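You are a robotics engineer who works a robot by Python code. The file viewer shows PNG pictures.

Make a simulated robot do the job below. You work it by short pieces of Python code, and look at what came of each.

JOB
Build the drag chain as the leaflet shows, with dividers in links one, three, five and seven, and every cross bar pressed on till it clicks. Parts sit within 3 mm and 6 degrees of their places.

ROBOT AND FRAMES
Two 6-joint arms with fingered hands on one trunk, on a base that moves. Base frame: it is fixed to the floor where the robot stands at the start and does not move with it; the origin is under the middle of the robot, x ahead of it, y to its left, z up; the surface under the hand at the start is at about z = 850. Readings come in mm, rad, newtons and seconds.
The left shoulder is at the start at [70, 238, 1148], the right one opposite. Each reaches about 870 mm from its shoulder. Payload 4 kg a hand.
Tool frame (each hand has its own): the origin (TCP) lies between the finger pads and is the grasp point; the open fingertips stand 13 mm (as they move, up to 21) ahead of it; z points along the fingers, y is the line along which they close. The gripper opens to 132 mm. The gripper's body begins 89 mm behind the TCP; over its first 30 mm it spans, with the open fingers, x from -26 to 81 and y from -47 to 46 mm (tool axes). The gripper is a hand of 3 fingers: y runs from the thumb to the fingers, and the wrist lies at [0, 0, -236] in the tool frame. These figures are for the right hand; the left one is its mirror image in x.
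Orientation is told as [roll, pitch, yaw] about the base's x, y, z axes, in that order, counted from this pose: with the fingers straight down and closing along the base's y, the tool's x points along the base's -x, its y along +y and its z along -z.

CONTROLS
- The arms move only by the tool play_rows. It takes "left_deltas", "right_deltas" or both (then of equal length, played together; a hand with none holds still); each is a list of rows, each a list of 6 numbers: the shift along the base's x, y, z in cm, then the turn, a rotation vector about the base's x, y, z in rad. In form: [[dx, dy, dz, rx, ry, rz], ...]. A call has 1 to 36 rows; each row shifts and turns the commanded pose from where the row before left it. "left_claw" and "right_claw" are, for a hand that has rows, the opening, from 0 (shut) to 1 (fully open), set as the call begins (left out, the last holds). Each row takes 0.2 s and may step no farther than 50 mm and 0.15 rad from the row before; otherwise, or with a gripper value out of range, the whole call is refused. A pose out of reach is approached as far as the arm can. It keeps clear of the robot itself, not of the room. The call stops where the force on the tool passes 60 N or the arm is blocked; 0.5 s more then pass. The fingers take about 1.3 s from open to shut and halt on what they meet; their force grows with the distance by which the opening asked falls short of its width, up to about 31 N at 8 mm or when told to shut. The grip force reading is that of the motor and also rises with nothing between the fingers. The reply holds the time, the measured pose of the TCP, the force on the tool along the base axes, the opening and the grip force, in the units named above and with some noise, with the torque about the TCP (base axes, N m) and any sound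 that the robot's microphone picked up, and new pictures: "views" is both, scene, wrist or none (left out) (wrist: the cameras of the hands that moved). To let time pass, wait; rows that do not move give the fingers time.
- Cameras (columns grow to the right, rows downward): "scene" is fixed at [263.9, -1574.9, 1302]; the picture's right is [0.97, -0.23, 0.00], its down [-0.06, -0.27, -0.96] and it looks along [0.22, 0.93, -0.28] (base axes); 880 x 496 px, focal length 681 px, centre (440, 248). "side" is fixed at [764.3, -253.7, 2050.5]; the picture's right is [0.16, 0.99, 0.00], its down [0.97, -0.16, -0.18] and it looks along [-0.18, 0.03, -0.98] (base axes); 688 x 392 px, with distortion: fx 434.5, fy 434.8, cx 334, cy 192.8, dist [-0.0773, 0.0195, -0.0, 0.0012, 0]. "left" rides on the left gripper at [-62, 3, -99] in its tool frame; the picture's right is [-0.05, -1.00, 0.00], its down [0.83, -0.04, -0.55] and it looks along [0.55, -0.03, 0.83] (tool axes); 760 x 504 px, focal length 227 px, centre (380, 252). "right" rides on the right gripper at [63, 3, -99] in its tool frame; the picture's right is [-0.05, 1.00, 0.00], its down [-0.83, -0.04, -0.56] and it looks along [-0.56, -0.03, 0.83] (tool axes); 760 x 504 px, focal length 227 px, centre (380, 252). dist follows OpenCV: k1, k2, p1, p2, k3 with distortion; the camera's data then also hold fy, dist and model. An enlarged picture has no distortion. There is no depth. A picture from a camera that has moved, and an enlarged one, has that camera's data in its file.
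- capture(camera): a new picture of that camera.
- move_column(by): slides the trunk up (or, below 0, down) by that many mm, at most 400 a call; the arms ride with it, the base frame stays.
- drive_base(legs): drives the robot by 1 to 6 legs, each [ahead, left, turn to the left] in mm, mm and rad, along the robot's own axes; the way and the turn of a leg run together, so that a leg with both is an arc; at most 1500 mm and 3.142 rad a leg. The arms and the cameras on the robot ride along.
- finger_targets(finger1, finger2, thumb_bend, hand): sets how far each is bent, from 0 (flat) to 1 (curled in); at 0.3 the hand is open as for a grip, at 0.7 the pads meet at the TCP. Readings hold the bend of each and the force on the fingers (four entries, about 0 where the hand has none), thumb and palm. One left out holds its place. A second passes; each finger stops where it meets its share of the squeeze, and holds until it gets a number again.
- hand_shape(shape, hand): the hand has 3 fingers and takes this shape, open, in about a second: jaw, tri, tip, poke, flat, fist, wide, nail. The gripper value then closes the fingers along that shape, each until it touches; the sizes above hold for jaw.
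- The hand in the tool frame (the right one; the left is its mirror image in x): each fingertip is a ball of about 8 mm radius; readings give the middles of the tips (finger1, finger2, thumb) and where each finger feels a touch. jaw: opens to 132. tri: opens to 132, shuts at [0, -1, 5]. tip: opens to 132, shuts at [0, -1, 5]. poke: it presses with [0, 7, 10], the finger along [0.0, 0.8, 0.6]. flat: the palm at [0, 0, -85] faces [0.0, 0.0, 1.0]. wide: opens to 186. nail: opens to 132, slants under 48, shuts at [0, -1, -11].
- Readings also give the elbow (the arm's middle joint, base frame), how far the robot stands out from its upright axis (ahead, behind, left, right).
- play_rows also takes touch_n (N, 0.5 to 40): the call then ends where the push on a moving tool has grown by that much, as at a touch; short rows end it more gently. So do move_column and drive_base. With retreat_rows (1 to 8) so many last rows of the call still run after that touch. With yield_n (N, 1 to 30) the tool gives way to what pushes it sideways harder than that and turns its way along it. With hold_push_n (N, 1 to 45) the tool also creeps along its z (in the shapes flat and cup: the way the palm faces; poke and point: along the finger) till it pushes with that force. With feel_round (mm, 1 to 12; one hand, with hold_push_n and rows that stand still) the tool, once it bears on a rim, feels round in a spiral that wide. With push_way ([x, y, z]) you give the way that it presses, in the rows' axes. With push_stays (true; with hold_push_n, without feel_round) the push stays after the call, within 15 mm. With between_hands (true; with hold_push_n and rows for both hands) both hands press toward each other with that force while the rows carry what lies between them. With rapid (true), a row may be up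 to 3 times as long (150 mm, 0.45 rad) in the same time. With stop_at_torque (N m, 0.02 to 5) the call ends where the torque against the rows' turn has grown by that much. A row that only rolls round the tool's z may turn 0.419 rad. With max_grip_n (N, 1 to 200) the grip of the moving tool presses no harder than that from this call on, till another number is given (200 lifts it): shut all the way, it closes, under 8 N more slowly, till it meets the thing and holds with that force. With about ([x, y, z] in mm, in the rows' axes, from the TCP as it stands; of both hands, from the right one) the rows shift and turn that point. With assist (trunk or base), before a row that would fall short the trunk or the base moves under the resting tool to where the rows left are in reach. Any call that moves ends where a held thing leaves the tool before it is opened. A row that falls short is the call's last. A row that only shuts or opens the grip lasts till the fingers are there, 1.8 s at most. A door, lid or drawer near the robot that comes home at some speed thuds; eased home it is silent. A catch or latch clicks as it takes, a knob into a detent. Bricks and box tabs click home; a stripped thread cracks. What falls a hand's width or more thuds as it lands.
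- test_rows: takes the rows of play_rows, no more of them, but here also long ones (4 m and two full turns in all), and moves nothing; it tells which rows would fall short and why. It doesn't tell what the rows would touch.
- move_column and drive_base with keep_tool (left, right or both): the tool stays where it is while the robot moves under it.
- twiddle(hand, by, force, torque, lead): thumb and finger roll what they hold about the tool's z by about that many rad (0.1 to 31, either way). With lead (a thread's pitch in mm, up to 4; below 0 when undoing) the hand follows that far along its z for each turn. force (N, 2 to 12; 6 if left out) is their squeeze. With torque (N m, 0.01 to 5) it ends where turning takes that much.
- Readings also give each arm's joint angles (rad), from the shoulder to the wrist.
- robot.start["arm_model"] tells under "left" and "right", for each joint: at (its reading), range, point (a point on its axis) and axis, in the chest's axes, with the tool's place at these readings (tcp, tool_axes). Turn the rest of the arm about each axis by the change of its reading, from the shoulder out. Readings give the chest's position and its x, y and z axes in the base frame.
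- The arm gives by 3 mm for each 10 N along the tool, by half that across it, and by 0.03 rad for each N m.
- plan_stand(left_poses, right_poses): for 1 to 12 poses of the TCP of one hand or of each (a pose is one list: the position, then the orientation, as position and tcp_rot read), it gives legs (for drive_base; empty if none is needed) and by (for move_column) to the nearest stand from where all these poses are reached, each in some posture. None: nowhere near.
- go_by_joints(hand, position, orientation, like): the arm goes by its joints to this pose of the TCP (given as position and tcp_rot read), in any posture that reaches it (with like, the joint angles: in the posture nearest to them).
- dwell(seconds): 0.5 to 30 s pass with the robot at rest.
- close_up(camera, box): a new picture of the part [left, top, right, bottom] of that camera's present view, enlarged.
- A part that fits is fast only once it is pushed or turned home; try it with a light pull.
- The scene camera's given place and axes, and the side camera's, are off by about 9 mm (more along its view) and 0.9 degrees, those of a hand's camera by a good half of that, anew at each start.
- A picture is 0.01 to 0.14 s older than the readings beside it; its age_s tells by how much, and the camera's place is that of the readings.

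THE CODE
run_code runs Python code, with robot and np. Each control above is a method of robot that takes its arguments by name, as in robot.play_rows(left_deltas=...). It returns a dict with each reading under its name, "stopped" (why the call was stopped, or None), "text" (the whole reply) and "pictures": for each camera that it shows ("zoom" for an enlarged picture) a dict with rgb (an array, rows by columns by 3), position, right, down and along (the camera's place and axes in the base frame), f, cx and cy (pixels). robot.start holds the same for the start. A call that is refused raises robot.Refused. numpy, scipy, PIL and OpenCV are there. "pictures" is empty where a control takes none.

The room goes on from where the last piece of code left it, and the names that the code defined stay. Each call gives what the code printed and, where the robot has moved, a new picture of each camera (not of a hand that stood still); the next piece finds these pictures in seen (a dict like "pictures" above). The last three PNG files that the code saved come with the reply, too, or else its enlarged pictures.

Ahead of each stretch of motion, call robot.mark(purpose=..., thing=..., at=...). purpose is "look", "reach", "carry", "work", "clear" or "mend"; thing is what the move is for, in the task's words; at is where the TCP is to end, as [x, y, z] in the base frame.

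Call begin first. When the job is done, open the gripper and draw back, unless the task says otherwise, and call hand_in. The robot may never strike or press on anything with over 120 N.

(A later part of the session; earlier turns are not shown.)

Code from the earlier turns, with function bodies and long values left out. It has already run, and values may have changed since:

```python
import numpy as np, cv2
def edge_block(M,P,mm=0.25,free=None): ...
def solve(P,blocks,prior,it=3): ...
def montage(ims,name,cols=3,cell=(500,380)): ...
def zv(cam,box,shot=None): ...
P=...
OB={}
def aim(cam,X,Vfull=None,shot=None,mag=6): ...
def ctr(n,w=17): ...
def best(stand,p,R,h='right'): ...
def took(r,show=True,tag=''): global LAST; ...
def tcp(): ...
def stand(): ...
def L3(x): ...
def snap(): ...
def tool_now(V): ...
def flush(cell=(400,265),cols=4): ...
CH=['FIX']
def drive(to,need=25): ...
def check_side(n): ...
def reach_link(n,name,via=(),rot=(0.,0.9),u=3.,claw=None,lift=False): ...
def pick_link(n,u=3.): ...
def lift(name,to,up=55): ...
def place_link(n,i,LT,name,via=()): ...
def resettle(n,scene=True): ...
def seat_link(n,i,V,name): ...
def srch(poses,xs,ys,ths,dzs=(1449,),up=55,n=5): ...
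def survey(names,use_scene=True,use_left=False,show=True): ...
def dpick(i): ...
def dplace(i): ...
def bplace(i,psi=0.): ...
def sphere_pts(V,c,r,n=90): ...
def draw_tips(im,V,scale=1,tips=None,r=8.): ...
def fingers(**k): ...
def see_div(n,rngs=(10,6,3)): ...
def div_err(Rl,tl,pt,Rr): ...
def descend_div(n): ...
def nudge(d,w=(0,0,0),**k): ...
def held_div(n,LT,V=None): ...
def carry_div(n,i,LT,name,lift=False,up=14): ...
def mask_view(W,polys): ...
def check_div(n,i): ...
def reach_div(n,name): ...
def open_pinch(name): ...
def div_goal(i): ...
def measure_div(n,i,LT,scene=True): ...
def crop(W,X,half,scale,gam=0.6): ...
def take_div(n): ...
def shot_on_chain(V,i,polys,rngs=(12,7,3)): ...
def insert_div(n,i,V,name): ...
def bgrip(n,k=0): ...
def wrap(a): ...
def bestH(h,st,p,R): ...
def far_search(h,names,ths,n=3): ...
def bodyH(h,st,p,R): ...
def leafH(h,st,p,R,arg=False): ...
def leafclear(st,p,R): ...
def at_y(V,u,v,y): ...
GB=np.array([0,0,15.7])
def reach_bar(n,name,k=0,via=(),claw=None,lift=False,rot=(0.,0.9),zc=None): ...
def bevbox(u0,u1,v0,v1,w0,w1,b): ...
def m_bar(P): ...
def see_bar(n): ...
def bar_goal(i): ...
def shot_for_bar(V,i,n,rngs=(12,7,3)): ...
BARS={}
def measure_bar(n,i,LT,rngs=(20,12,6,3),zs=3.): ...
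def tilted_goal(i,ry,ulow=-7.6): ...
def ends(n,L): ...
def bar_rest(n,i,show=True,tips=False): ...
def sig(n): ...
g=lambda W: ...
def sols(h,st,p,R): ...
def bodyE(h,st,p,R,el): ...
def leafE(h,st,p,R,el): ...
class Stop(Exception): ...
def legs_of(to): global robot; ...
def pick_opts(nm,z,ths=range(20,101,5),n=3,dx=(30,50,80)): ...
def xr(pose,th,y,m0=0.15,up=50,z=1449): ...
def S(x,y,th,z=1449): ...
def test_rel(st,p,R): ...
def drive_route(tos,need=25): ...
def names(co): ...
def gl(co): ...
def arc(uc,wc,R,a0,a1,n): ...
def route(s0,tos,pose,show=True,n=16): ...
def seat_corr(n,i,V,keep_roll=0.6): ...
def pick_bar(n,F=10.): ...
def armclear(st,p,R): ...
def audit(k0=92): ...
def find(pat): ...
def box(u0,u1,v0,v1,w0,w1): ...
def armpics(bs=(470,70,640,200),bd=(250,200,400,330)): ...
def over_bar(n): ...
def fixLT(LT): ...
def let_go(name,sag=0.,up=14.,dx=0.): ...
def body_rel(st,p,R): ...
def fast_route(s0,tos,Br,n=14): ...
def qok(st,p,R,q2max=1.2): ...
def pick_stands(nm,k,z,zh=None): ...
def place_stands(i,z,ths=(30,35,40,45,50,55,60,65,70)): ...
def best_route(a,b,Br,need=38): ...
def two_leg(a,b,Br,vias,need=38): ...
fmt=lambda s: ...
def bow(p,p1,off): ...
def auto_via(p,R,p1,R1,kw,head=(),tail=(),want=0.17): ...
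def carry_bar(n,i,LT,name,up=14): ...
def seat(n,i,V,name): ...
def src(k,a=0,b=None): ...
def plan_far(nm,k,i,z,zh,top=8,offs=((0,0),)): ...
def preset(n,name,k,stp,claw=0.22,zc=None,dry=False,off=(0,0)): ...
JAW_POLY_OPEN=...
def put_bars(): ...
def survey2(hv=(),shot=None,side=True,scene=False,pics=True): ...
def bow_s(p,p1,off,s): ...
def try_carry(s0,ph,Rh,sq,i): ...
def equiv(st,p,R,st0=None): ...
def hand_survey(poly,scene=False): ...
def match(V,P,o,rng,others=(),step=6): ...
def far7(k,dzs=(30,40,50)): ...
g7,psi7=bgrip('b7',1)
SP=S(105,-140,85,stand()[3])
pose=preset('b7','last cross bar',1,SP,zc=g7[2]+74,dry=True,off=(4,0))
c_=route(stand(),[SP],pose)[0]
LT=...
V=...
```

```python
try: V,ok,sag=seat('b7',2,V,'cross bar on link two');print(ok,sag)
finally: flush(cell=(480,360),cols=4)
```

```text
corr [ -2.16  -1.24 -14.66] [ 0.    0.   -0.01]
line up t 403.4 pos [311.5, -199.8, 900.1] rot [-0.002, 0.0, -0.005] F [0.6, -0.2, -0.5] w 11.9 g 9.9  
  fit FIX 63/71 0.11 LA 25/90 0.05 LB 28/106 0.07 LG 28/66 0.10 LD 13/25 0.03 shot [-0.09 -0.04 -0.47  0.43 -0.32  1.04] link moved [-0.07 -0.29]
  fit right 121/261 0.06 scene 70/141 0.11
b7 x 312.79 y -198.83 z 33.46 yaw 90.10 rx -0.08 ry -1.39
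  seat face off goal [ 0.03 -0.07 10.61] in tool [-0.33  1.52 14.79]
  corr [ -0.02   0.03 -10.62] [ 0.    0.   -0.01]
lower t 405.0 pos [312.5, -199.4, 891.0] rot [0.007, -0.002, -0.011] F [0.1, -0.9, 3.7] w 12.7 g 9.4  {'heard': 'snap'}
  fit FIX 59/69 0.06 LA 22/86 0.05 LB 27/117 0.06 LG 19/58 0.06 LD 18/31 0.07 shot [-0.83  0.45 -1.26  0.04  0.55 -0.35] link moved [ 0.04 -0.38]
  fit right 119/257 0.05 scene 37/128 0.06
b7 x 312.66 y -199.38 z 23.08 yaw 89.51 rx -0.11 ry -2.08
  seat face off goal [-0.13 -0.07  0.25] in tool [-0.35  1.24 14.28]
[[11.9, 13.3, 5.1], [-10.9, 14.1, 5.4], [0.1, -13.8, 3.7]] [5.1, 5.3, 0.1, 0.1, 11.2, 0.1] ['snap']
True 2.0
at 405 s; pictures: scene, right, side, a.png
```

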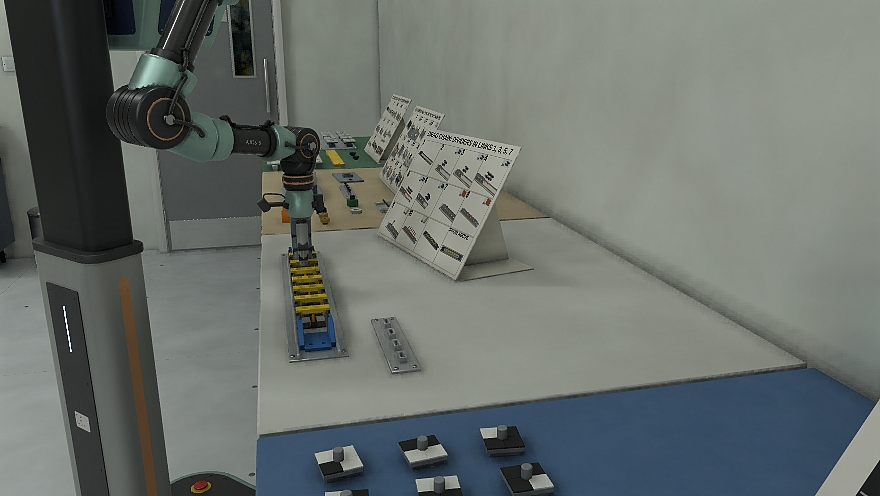

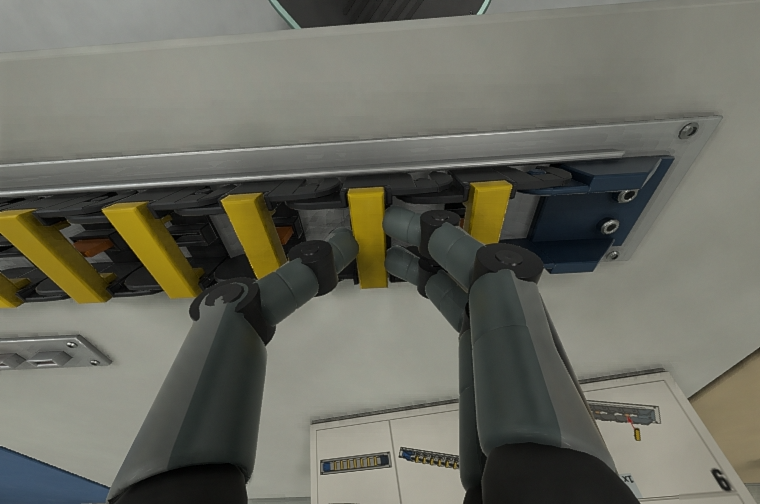

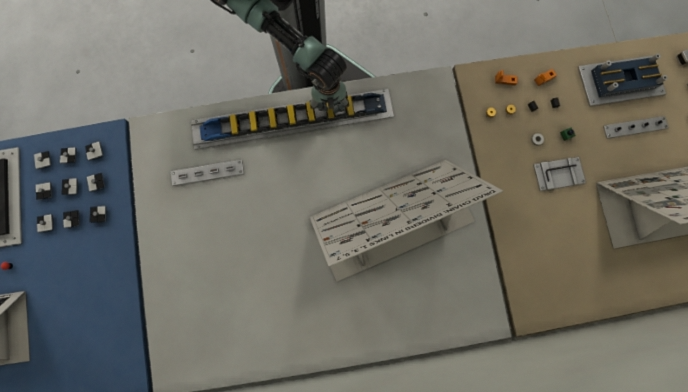

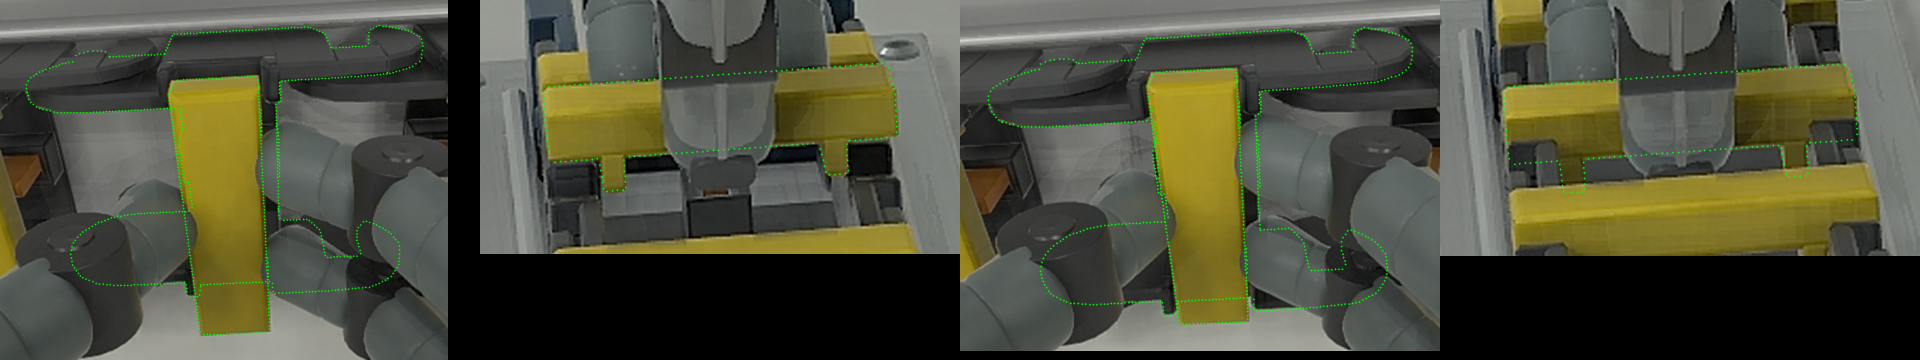

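```python
p,R=tcp();robot.mark(purpose='clear',thing='cross bar on link two',at=L3(p+[0,0,30]))
took(robot.play_rows(right_deltas=[[0,0,0.2,0,0,0],[0,0,0.15,0,0,0],[0,0,0.5,0,0,0],[0,0,1.1,0,0,0],[0,0,1.2,0,0,0]],right_claw=0.17),tag='let go')
try:
    Vh=snap();HV=[mask_view(zv('right',b,Vh.shot),JAW_POLY_OPEN) for b in([0,130,200,290],[170,130,400,290],[360,120,590,280],[500,110,700,270])]
    survey2(HV,Vh.shot)
finally: flush(cell=(660,480),cols=3)
```

```text
let go t 406.4 pos [311.9, -200.1, 920.7] rot [0.009, -0.002, -0.011] F [-0.4, 0.0, 1.3] w 23.1 g 0.2  
   1 LA [ 0.99 -0.73 -0.14] 211 bar [ 0.74 -0.76  1.07] 60
   2 LB [-0.08 -1.34  0.15] 331 bar [ 0.26 -1.61 -0.17] 39
   3 LG [-0.63 -1.36  0.57] 239 bar [-0.41 -1.43  0.12] 31
   4 LD [-0.84 -0.91 -0.54] 300 bar [ 0.31 -0.9  -0.35] 113
   5 LF [ 0.35 -0.28 -0.12] 268 bar [ 0.5  -0.16 -1.07] 50
   6 LC [0.75 0.37 0.12] 226 bar [ 0.81  0.49 -1.42] 80
   7 LE [ 0.52  0.84 -0.01] 136 bar [0.58 0.88 0.14] 25
   8 END [ 0.58  1.81 -0.21] 108
at 406 s; pictures: scene, right, side, a.png
```

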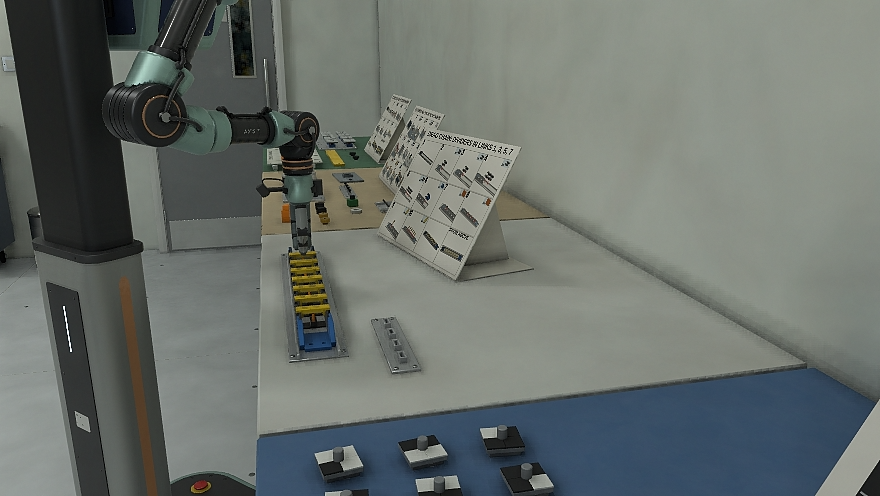

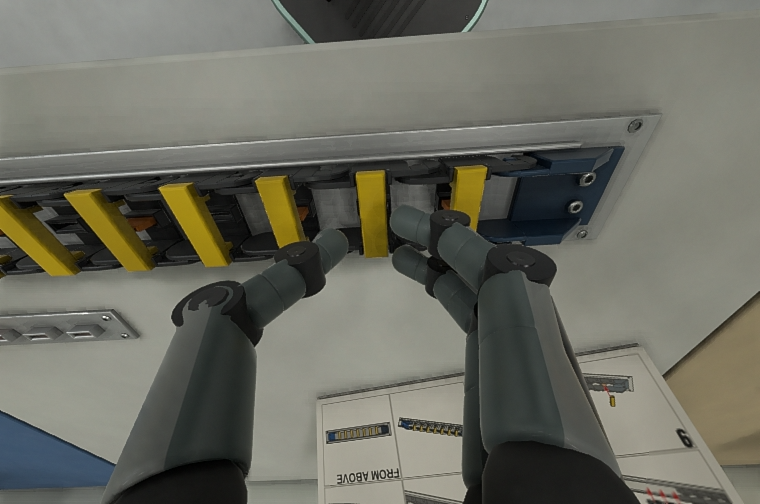

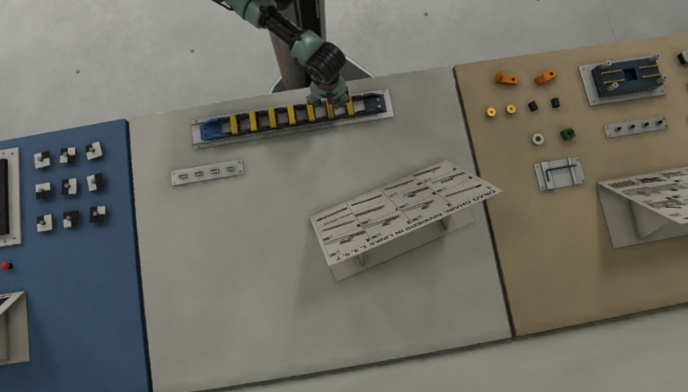

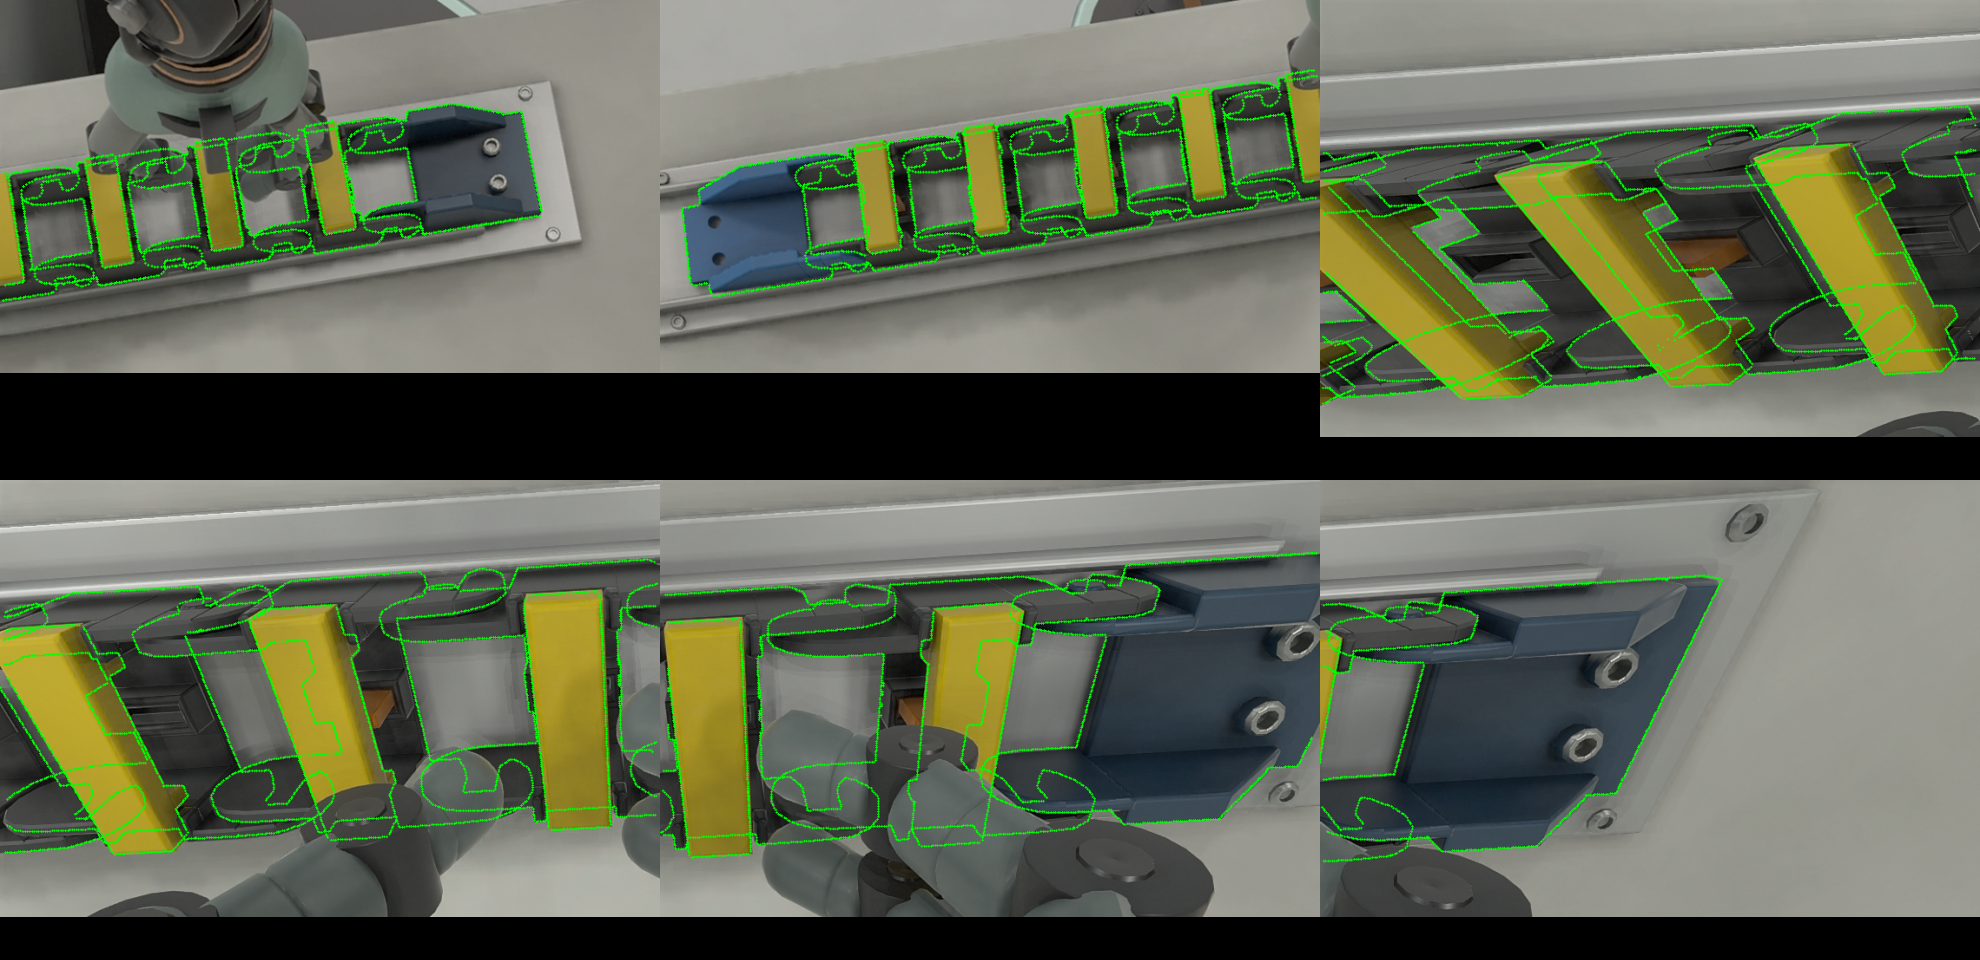

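```python
p,R=tcp();st=stand();SE=(st[0]-200,st[1],st[2],st[3])
robot.mark(purpose='clear',thing='finished drag chain',at=L3(p+[-190,0,45]))
rows=[[0.1,0,0.9,0,0,0],[0.2,0,1.2,0,0,0],[0.3,0,1.1,0,0,0],[0.2,0,0.8,0,0,0],[0.2,0,0.5,0,0,0]]
t=robot.test_rows(right_deltas=rows)['text'];print(t[:80]);assert 'fall short' not in t
took(robot.play_rows(right_deltas=rows,right_claw=1.0),tag='open')
drive_route([SE])
try:
    survey2(scene=True)
finally: flush(cell=(660,400),cols=2)
```

```text
every row is in reach
right fingertips at the last pose, as now bent (base frame
open t 407.8 pos [321.3, -201.4, 964.9] rot [0.007, -0.002, -0.011] F [-0.5, 0.2, -0.2] w 131.9 g 0.0  
  route clearances (leaflet, legs, column) [249. 158. 198.] hand ends at [ 120. -202.  965.]
drive t 410.0 pos [117.6, -201.4, 965.5] rot [0.007, -0.004, -0.011] F [-0.5, 0.3, -0.1] w 132.0 g 0.0  
  stand [-190.8, -168.0, 0.74]
   1 LA [ 0.8  -0.45  0.08] 95 bar [ 0.73 -0.83  0.58] 37
   2 LB [ 0.08 -1.08  1.57] 177 bar [-0.08 -1.88  0.21] 13
   3 LG [-0.37 -1.37 -0.33] 222 bar [-0.48 -1.03  0.82] 27
   4 LD [-0.26 -0.8   0.9 ] 267 bar [ 0.03 -1.16  0.35] 21
   5 LF [ 0.26 -0.38 -0.01] 147 bar [ 0.15 -0.55  0.21] 25
   6 LC [ 0.5  -0.1   0.21] 186 bar [0.45 0.19 0.02] 29
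   7 LE [ 0.33  0.83 -0.22] 215 bar [0.19 0.86 0.21] 39
   8 END [0.58 1.65 0.19] 232
at 410 s; pictures: scene, right, left, side, a.png
```

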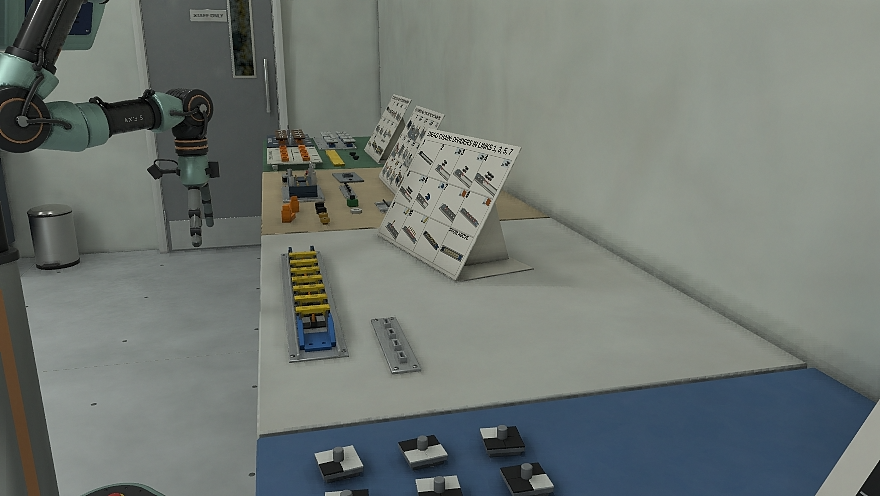

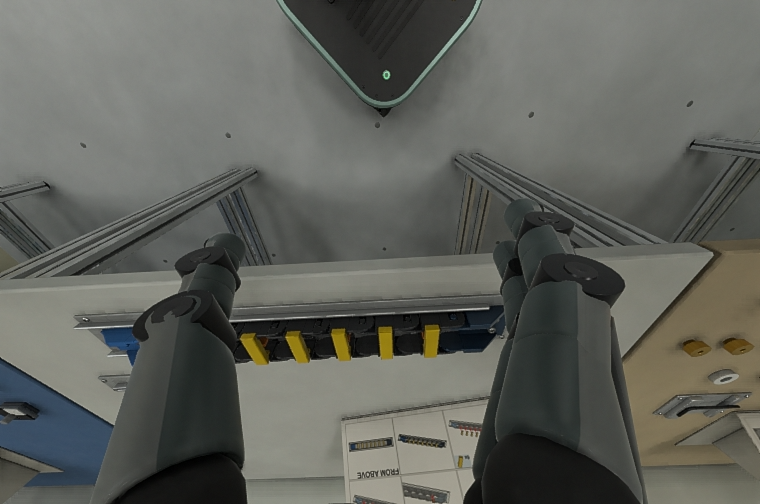

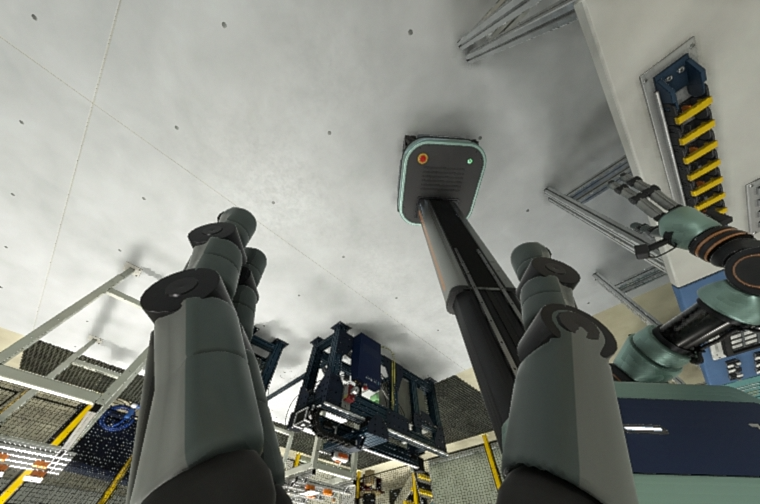

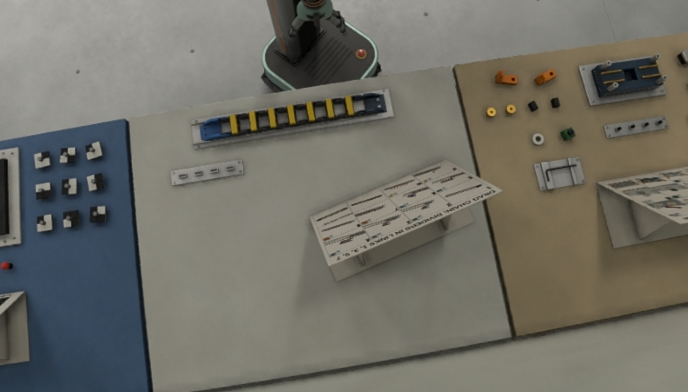

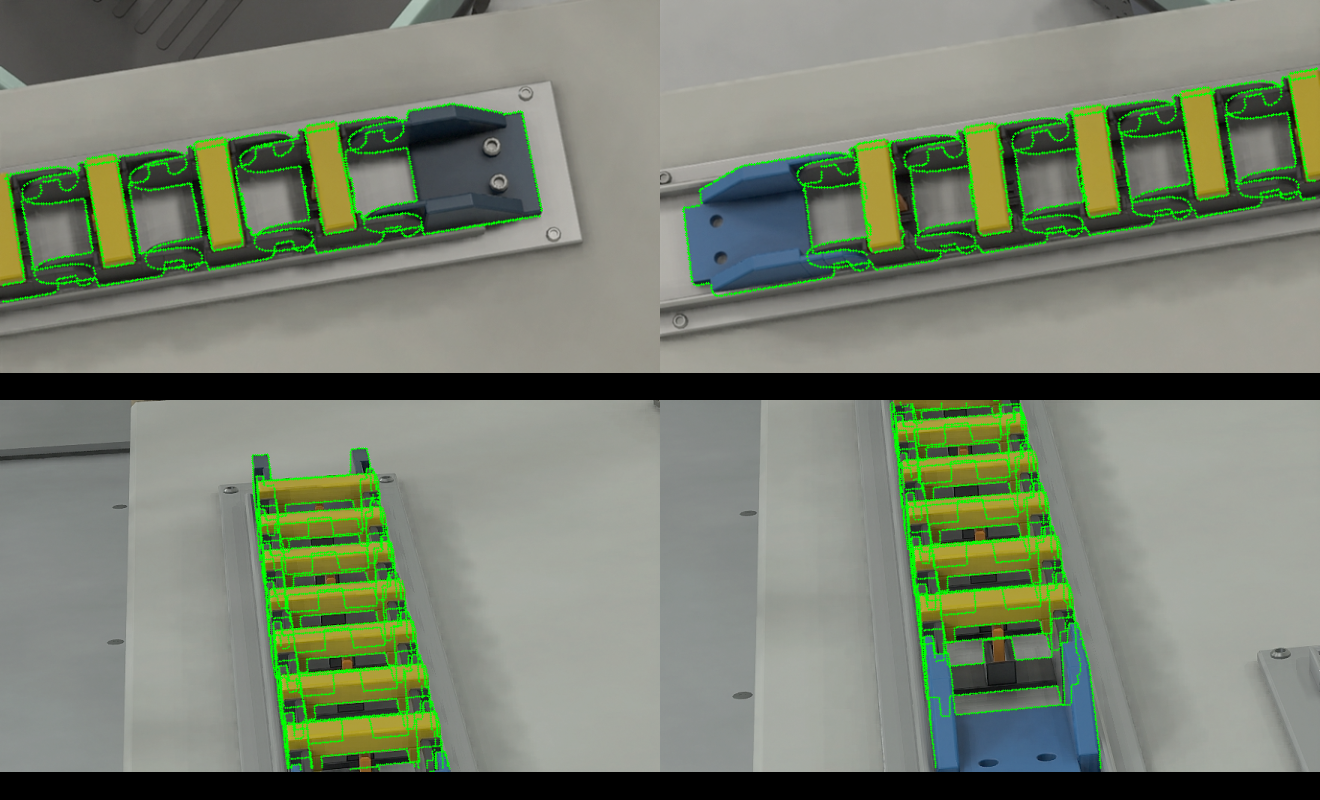

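```python
gm=lambda W,g_=0.6:(255*(W.rgb/255.)**g_).astype(np.uint8)
Wc1=aim('scene',ctr(CH[3]));Wc2=aim('scene',ctr(CH[6]));put_bars();bn=[BARS[i] for i in range(1,8)];keep=dict(P)
pri={n+d:(P[n+d],s) for n in bn for d,s in dict(_x=1,_z=3,_rx=50).items()}
for rng in(8,4,3):
    Ms=[match(W,P,OB[n],rng,[OB[m] for m in CH[j+1:j+3]]+[OB[m] for m in bn[j+1:]],step=3) for W in(Wc1,Wc2) for j,n in enumerate(bn)];Ms=[m for m in Ms if m];solve(P,[edge_block(M,P,0.15) for M in Ms],pri,3)
for i,n in enumerate(bn,1): print(i,'height off seat %.2f  end-to-end tilt %.1f deg'%(OB[n].pose(P)[1][2]-bar_goal(i)[1][2],np.degrees(P[n+'_rx']/1e3)),sum(len(M['i']) for M in Ms if M['o'].name==n))
P.update(keep)
montage([gm(zv('scene',[262,238,362,364])),gm(zv('right',[230,290,510,380]),0.5),gm(zv('left',[630,30,760,240]),0.55)],'a.png',cols=3,cell=(660,700))
montage([gm(zv('scene',[370,120,530,290]),0.8),gm(zv('right',[335,395,500,504]),0.8)[::-1,::-1],gm(zv('side',[180,75,410,160]),0.7)],'b.png',cols=3,cell=(660,620))
```

```text
1 height off seat 0.11  end-to-end tilt -0.2 deg 87
2 height off seat -0.03  end-to-end tilt 0.4 deg 122
3 height off seat 0.18  end-to-end tilt -0.2 deg 200
4 height off seat 0.17  end-to-end tilt 0.3 deg 194
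5 height off seat 0.28  end-to-end tilt 0.0 deg 215
6 height off seat 0.39  end-to-end tilt 0.2 deg 213
7 height off seat 0.31  end-to-end tilt -0.0 deg 255
at 410 s; pictures: a.png, b.png
```

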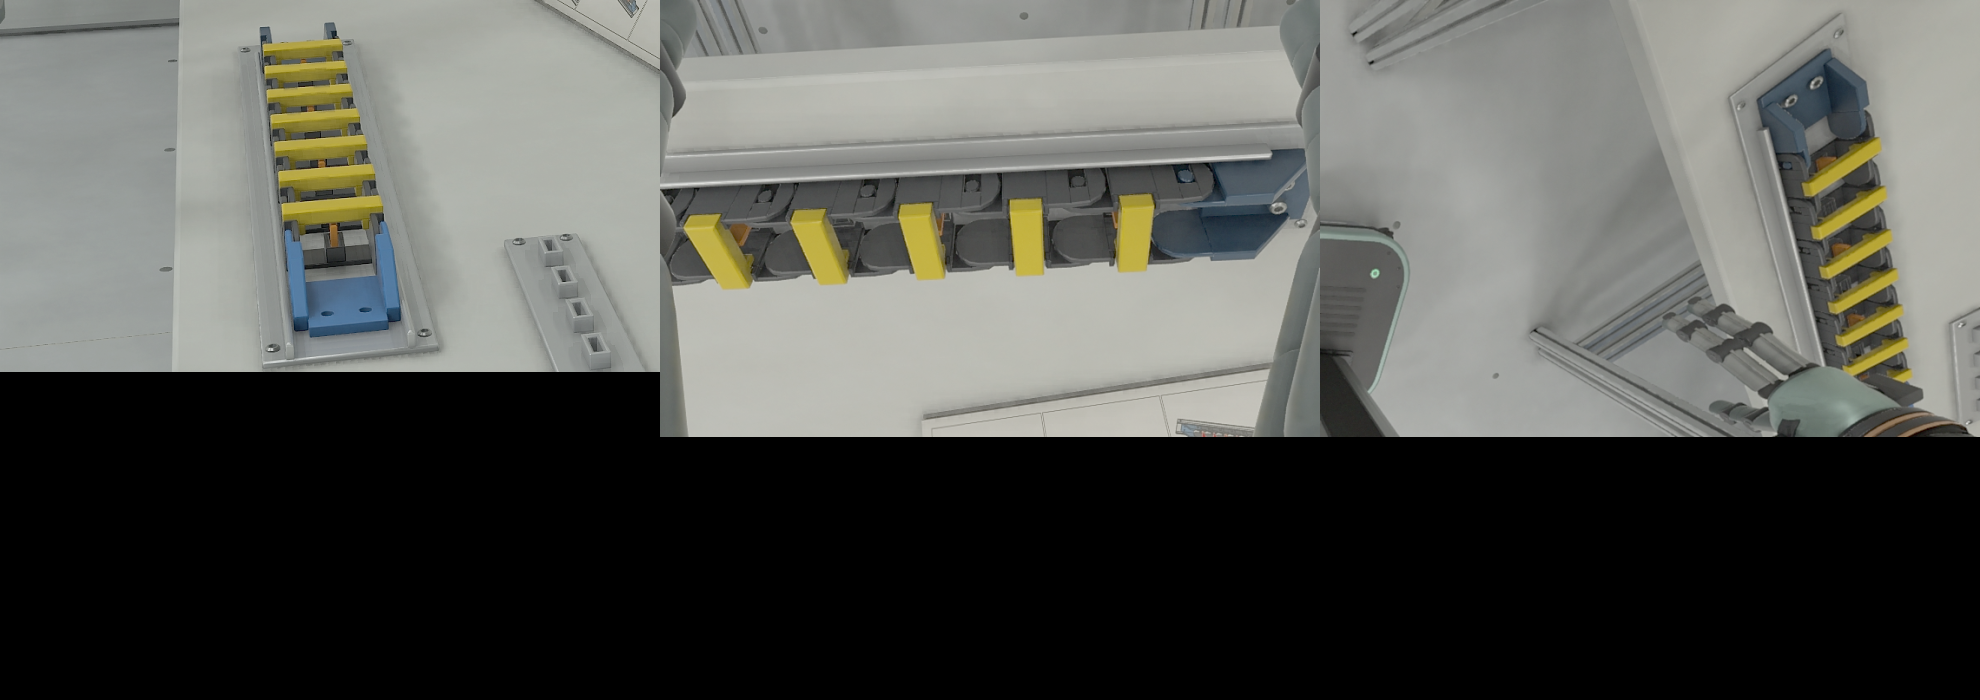

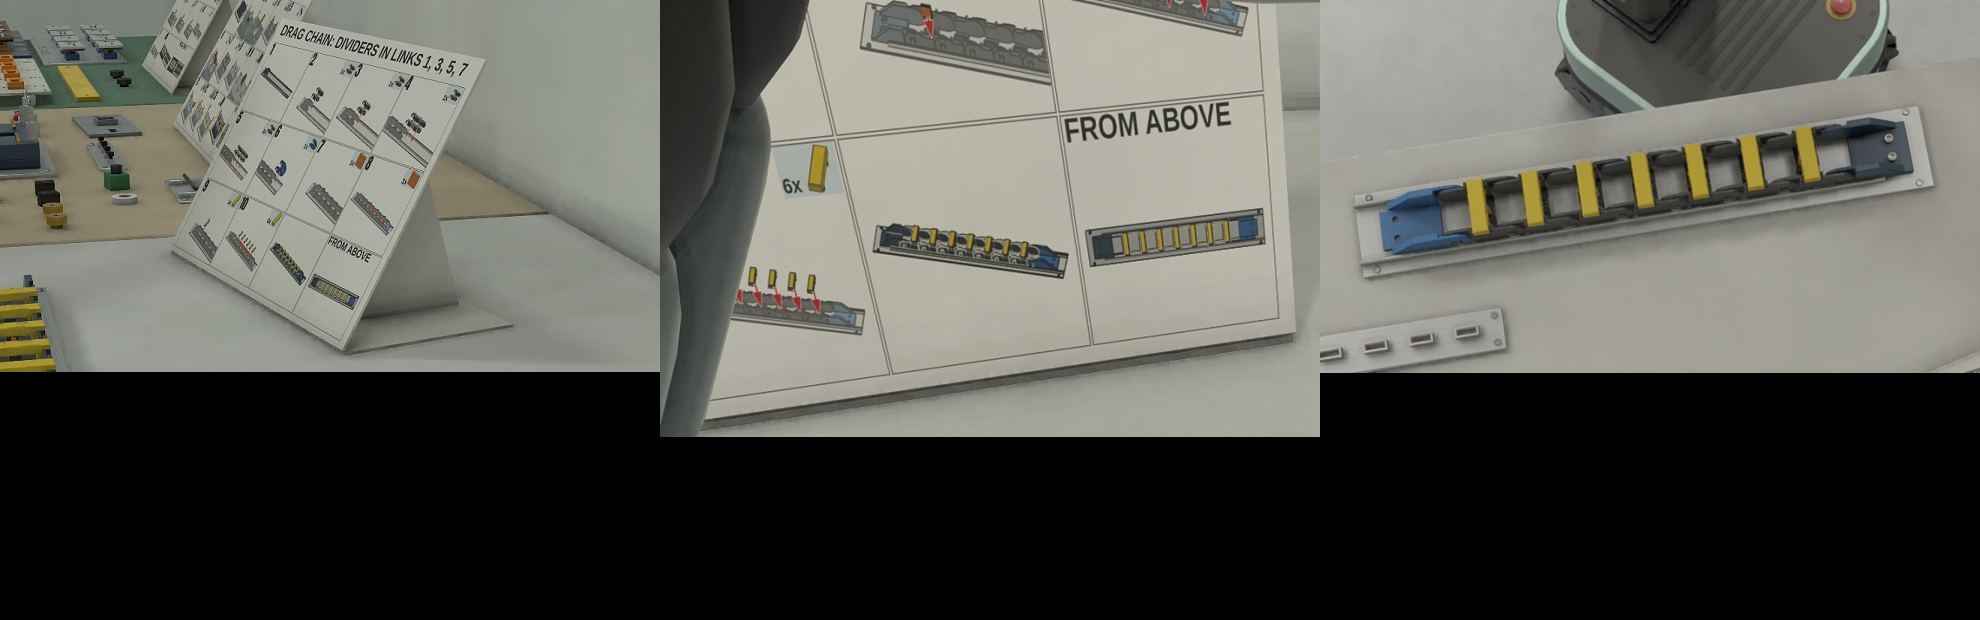

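Request:
hand_in()

```text
Handed in.
```

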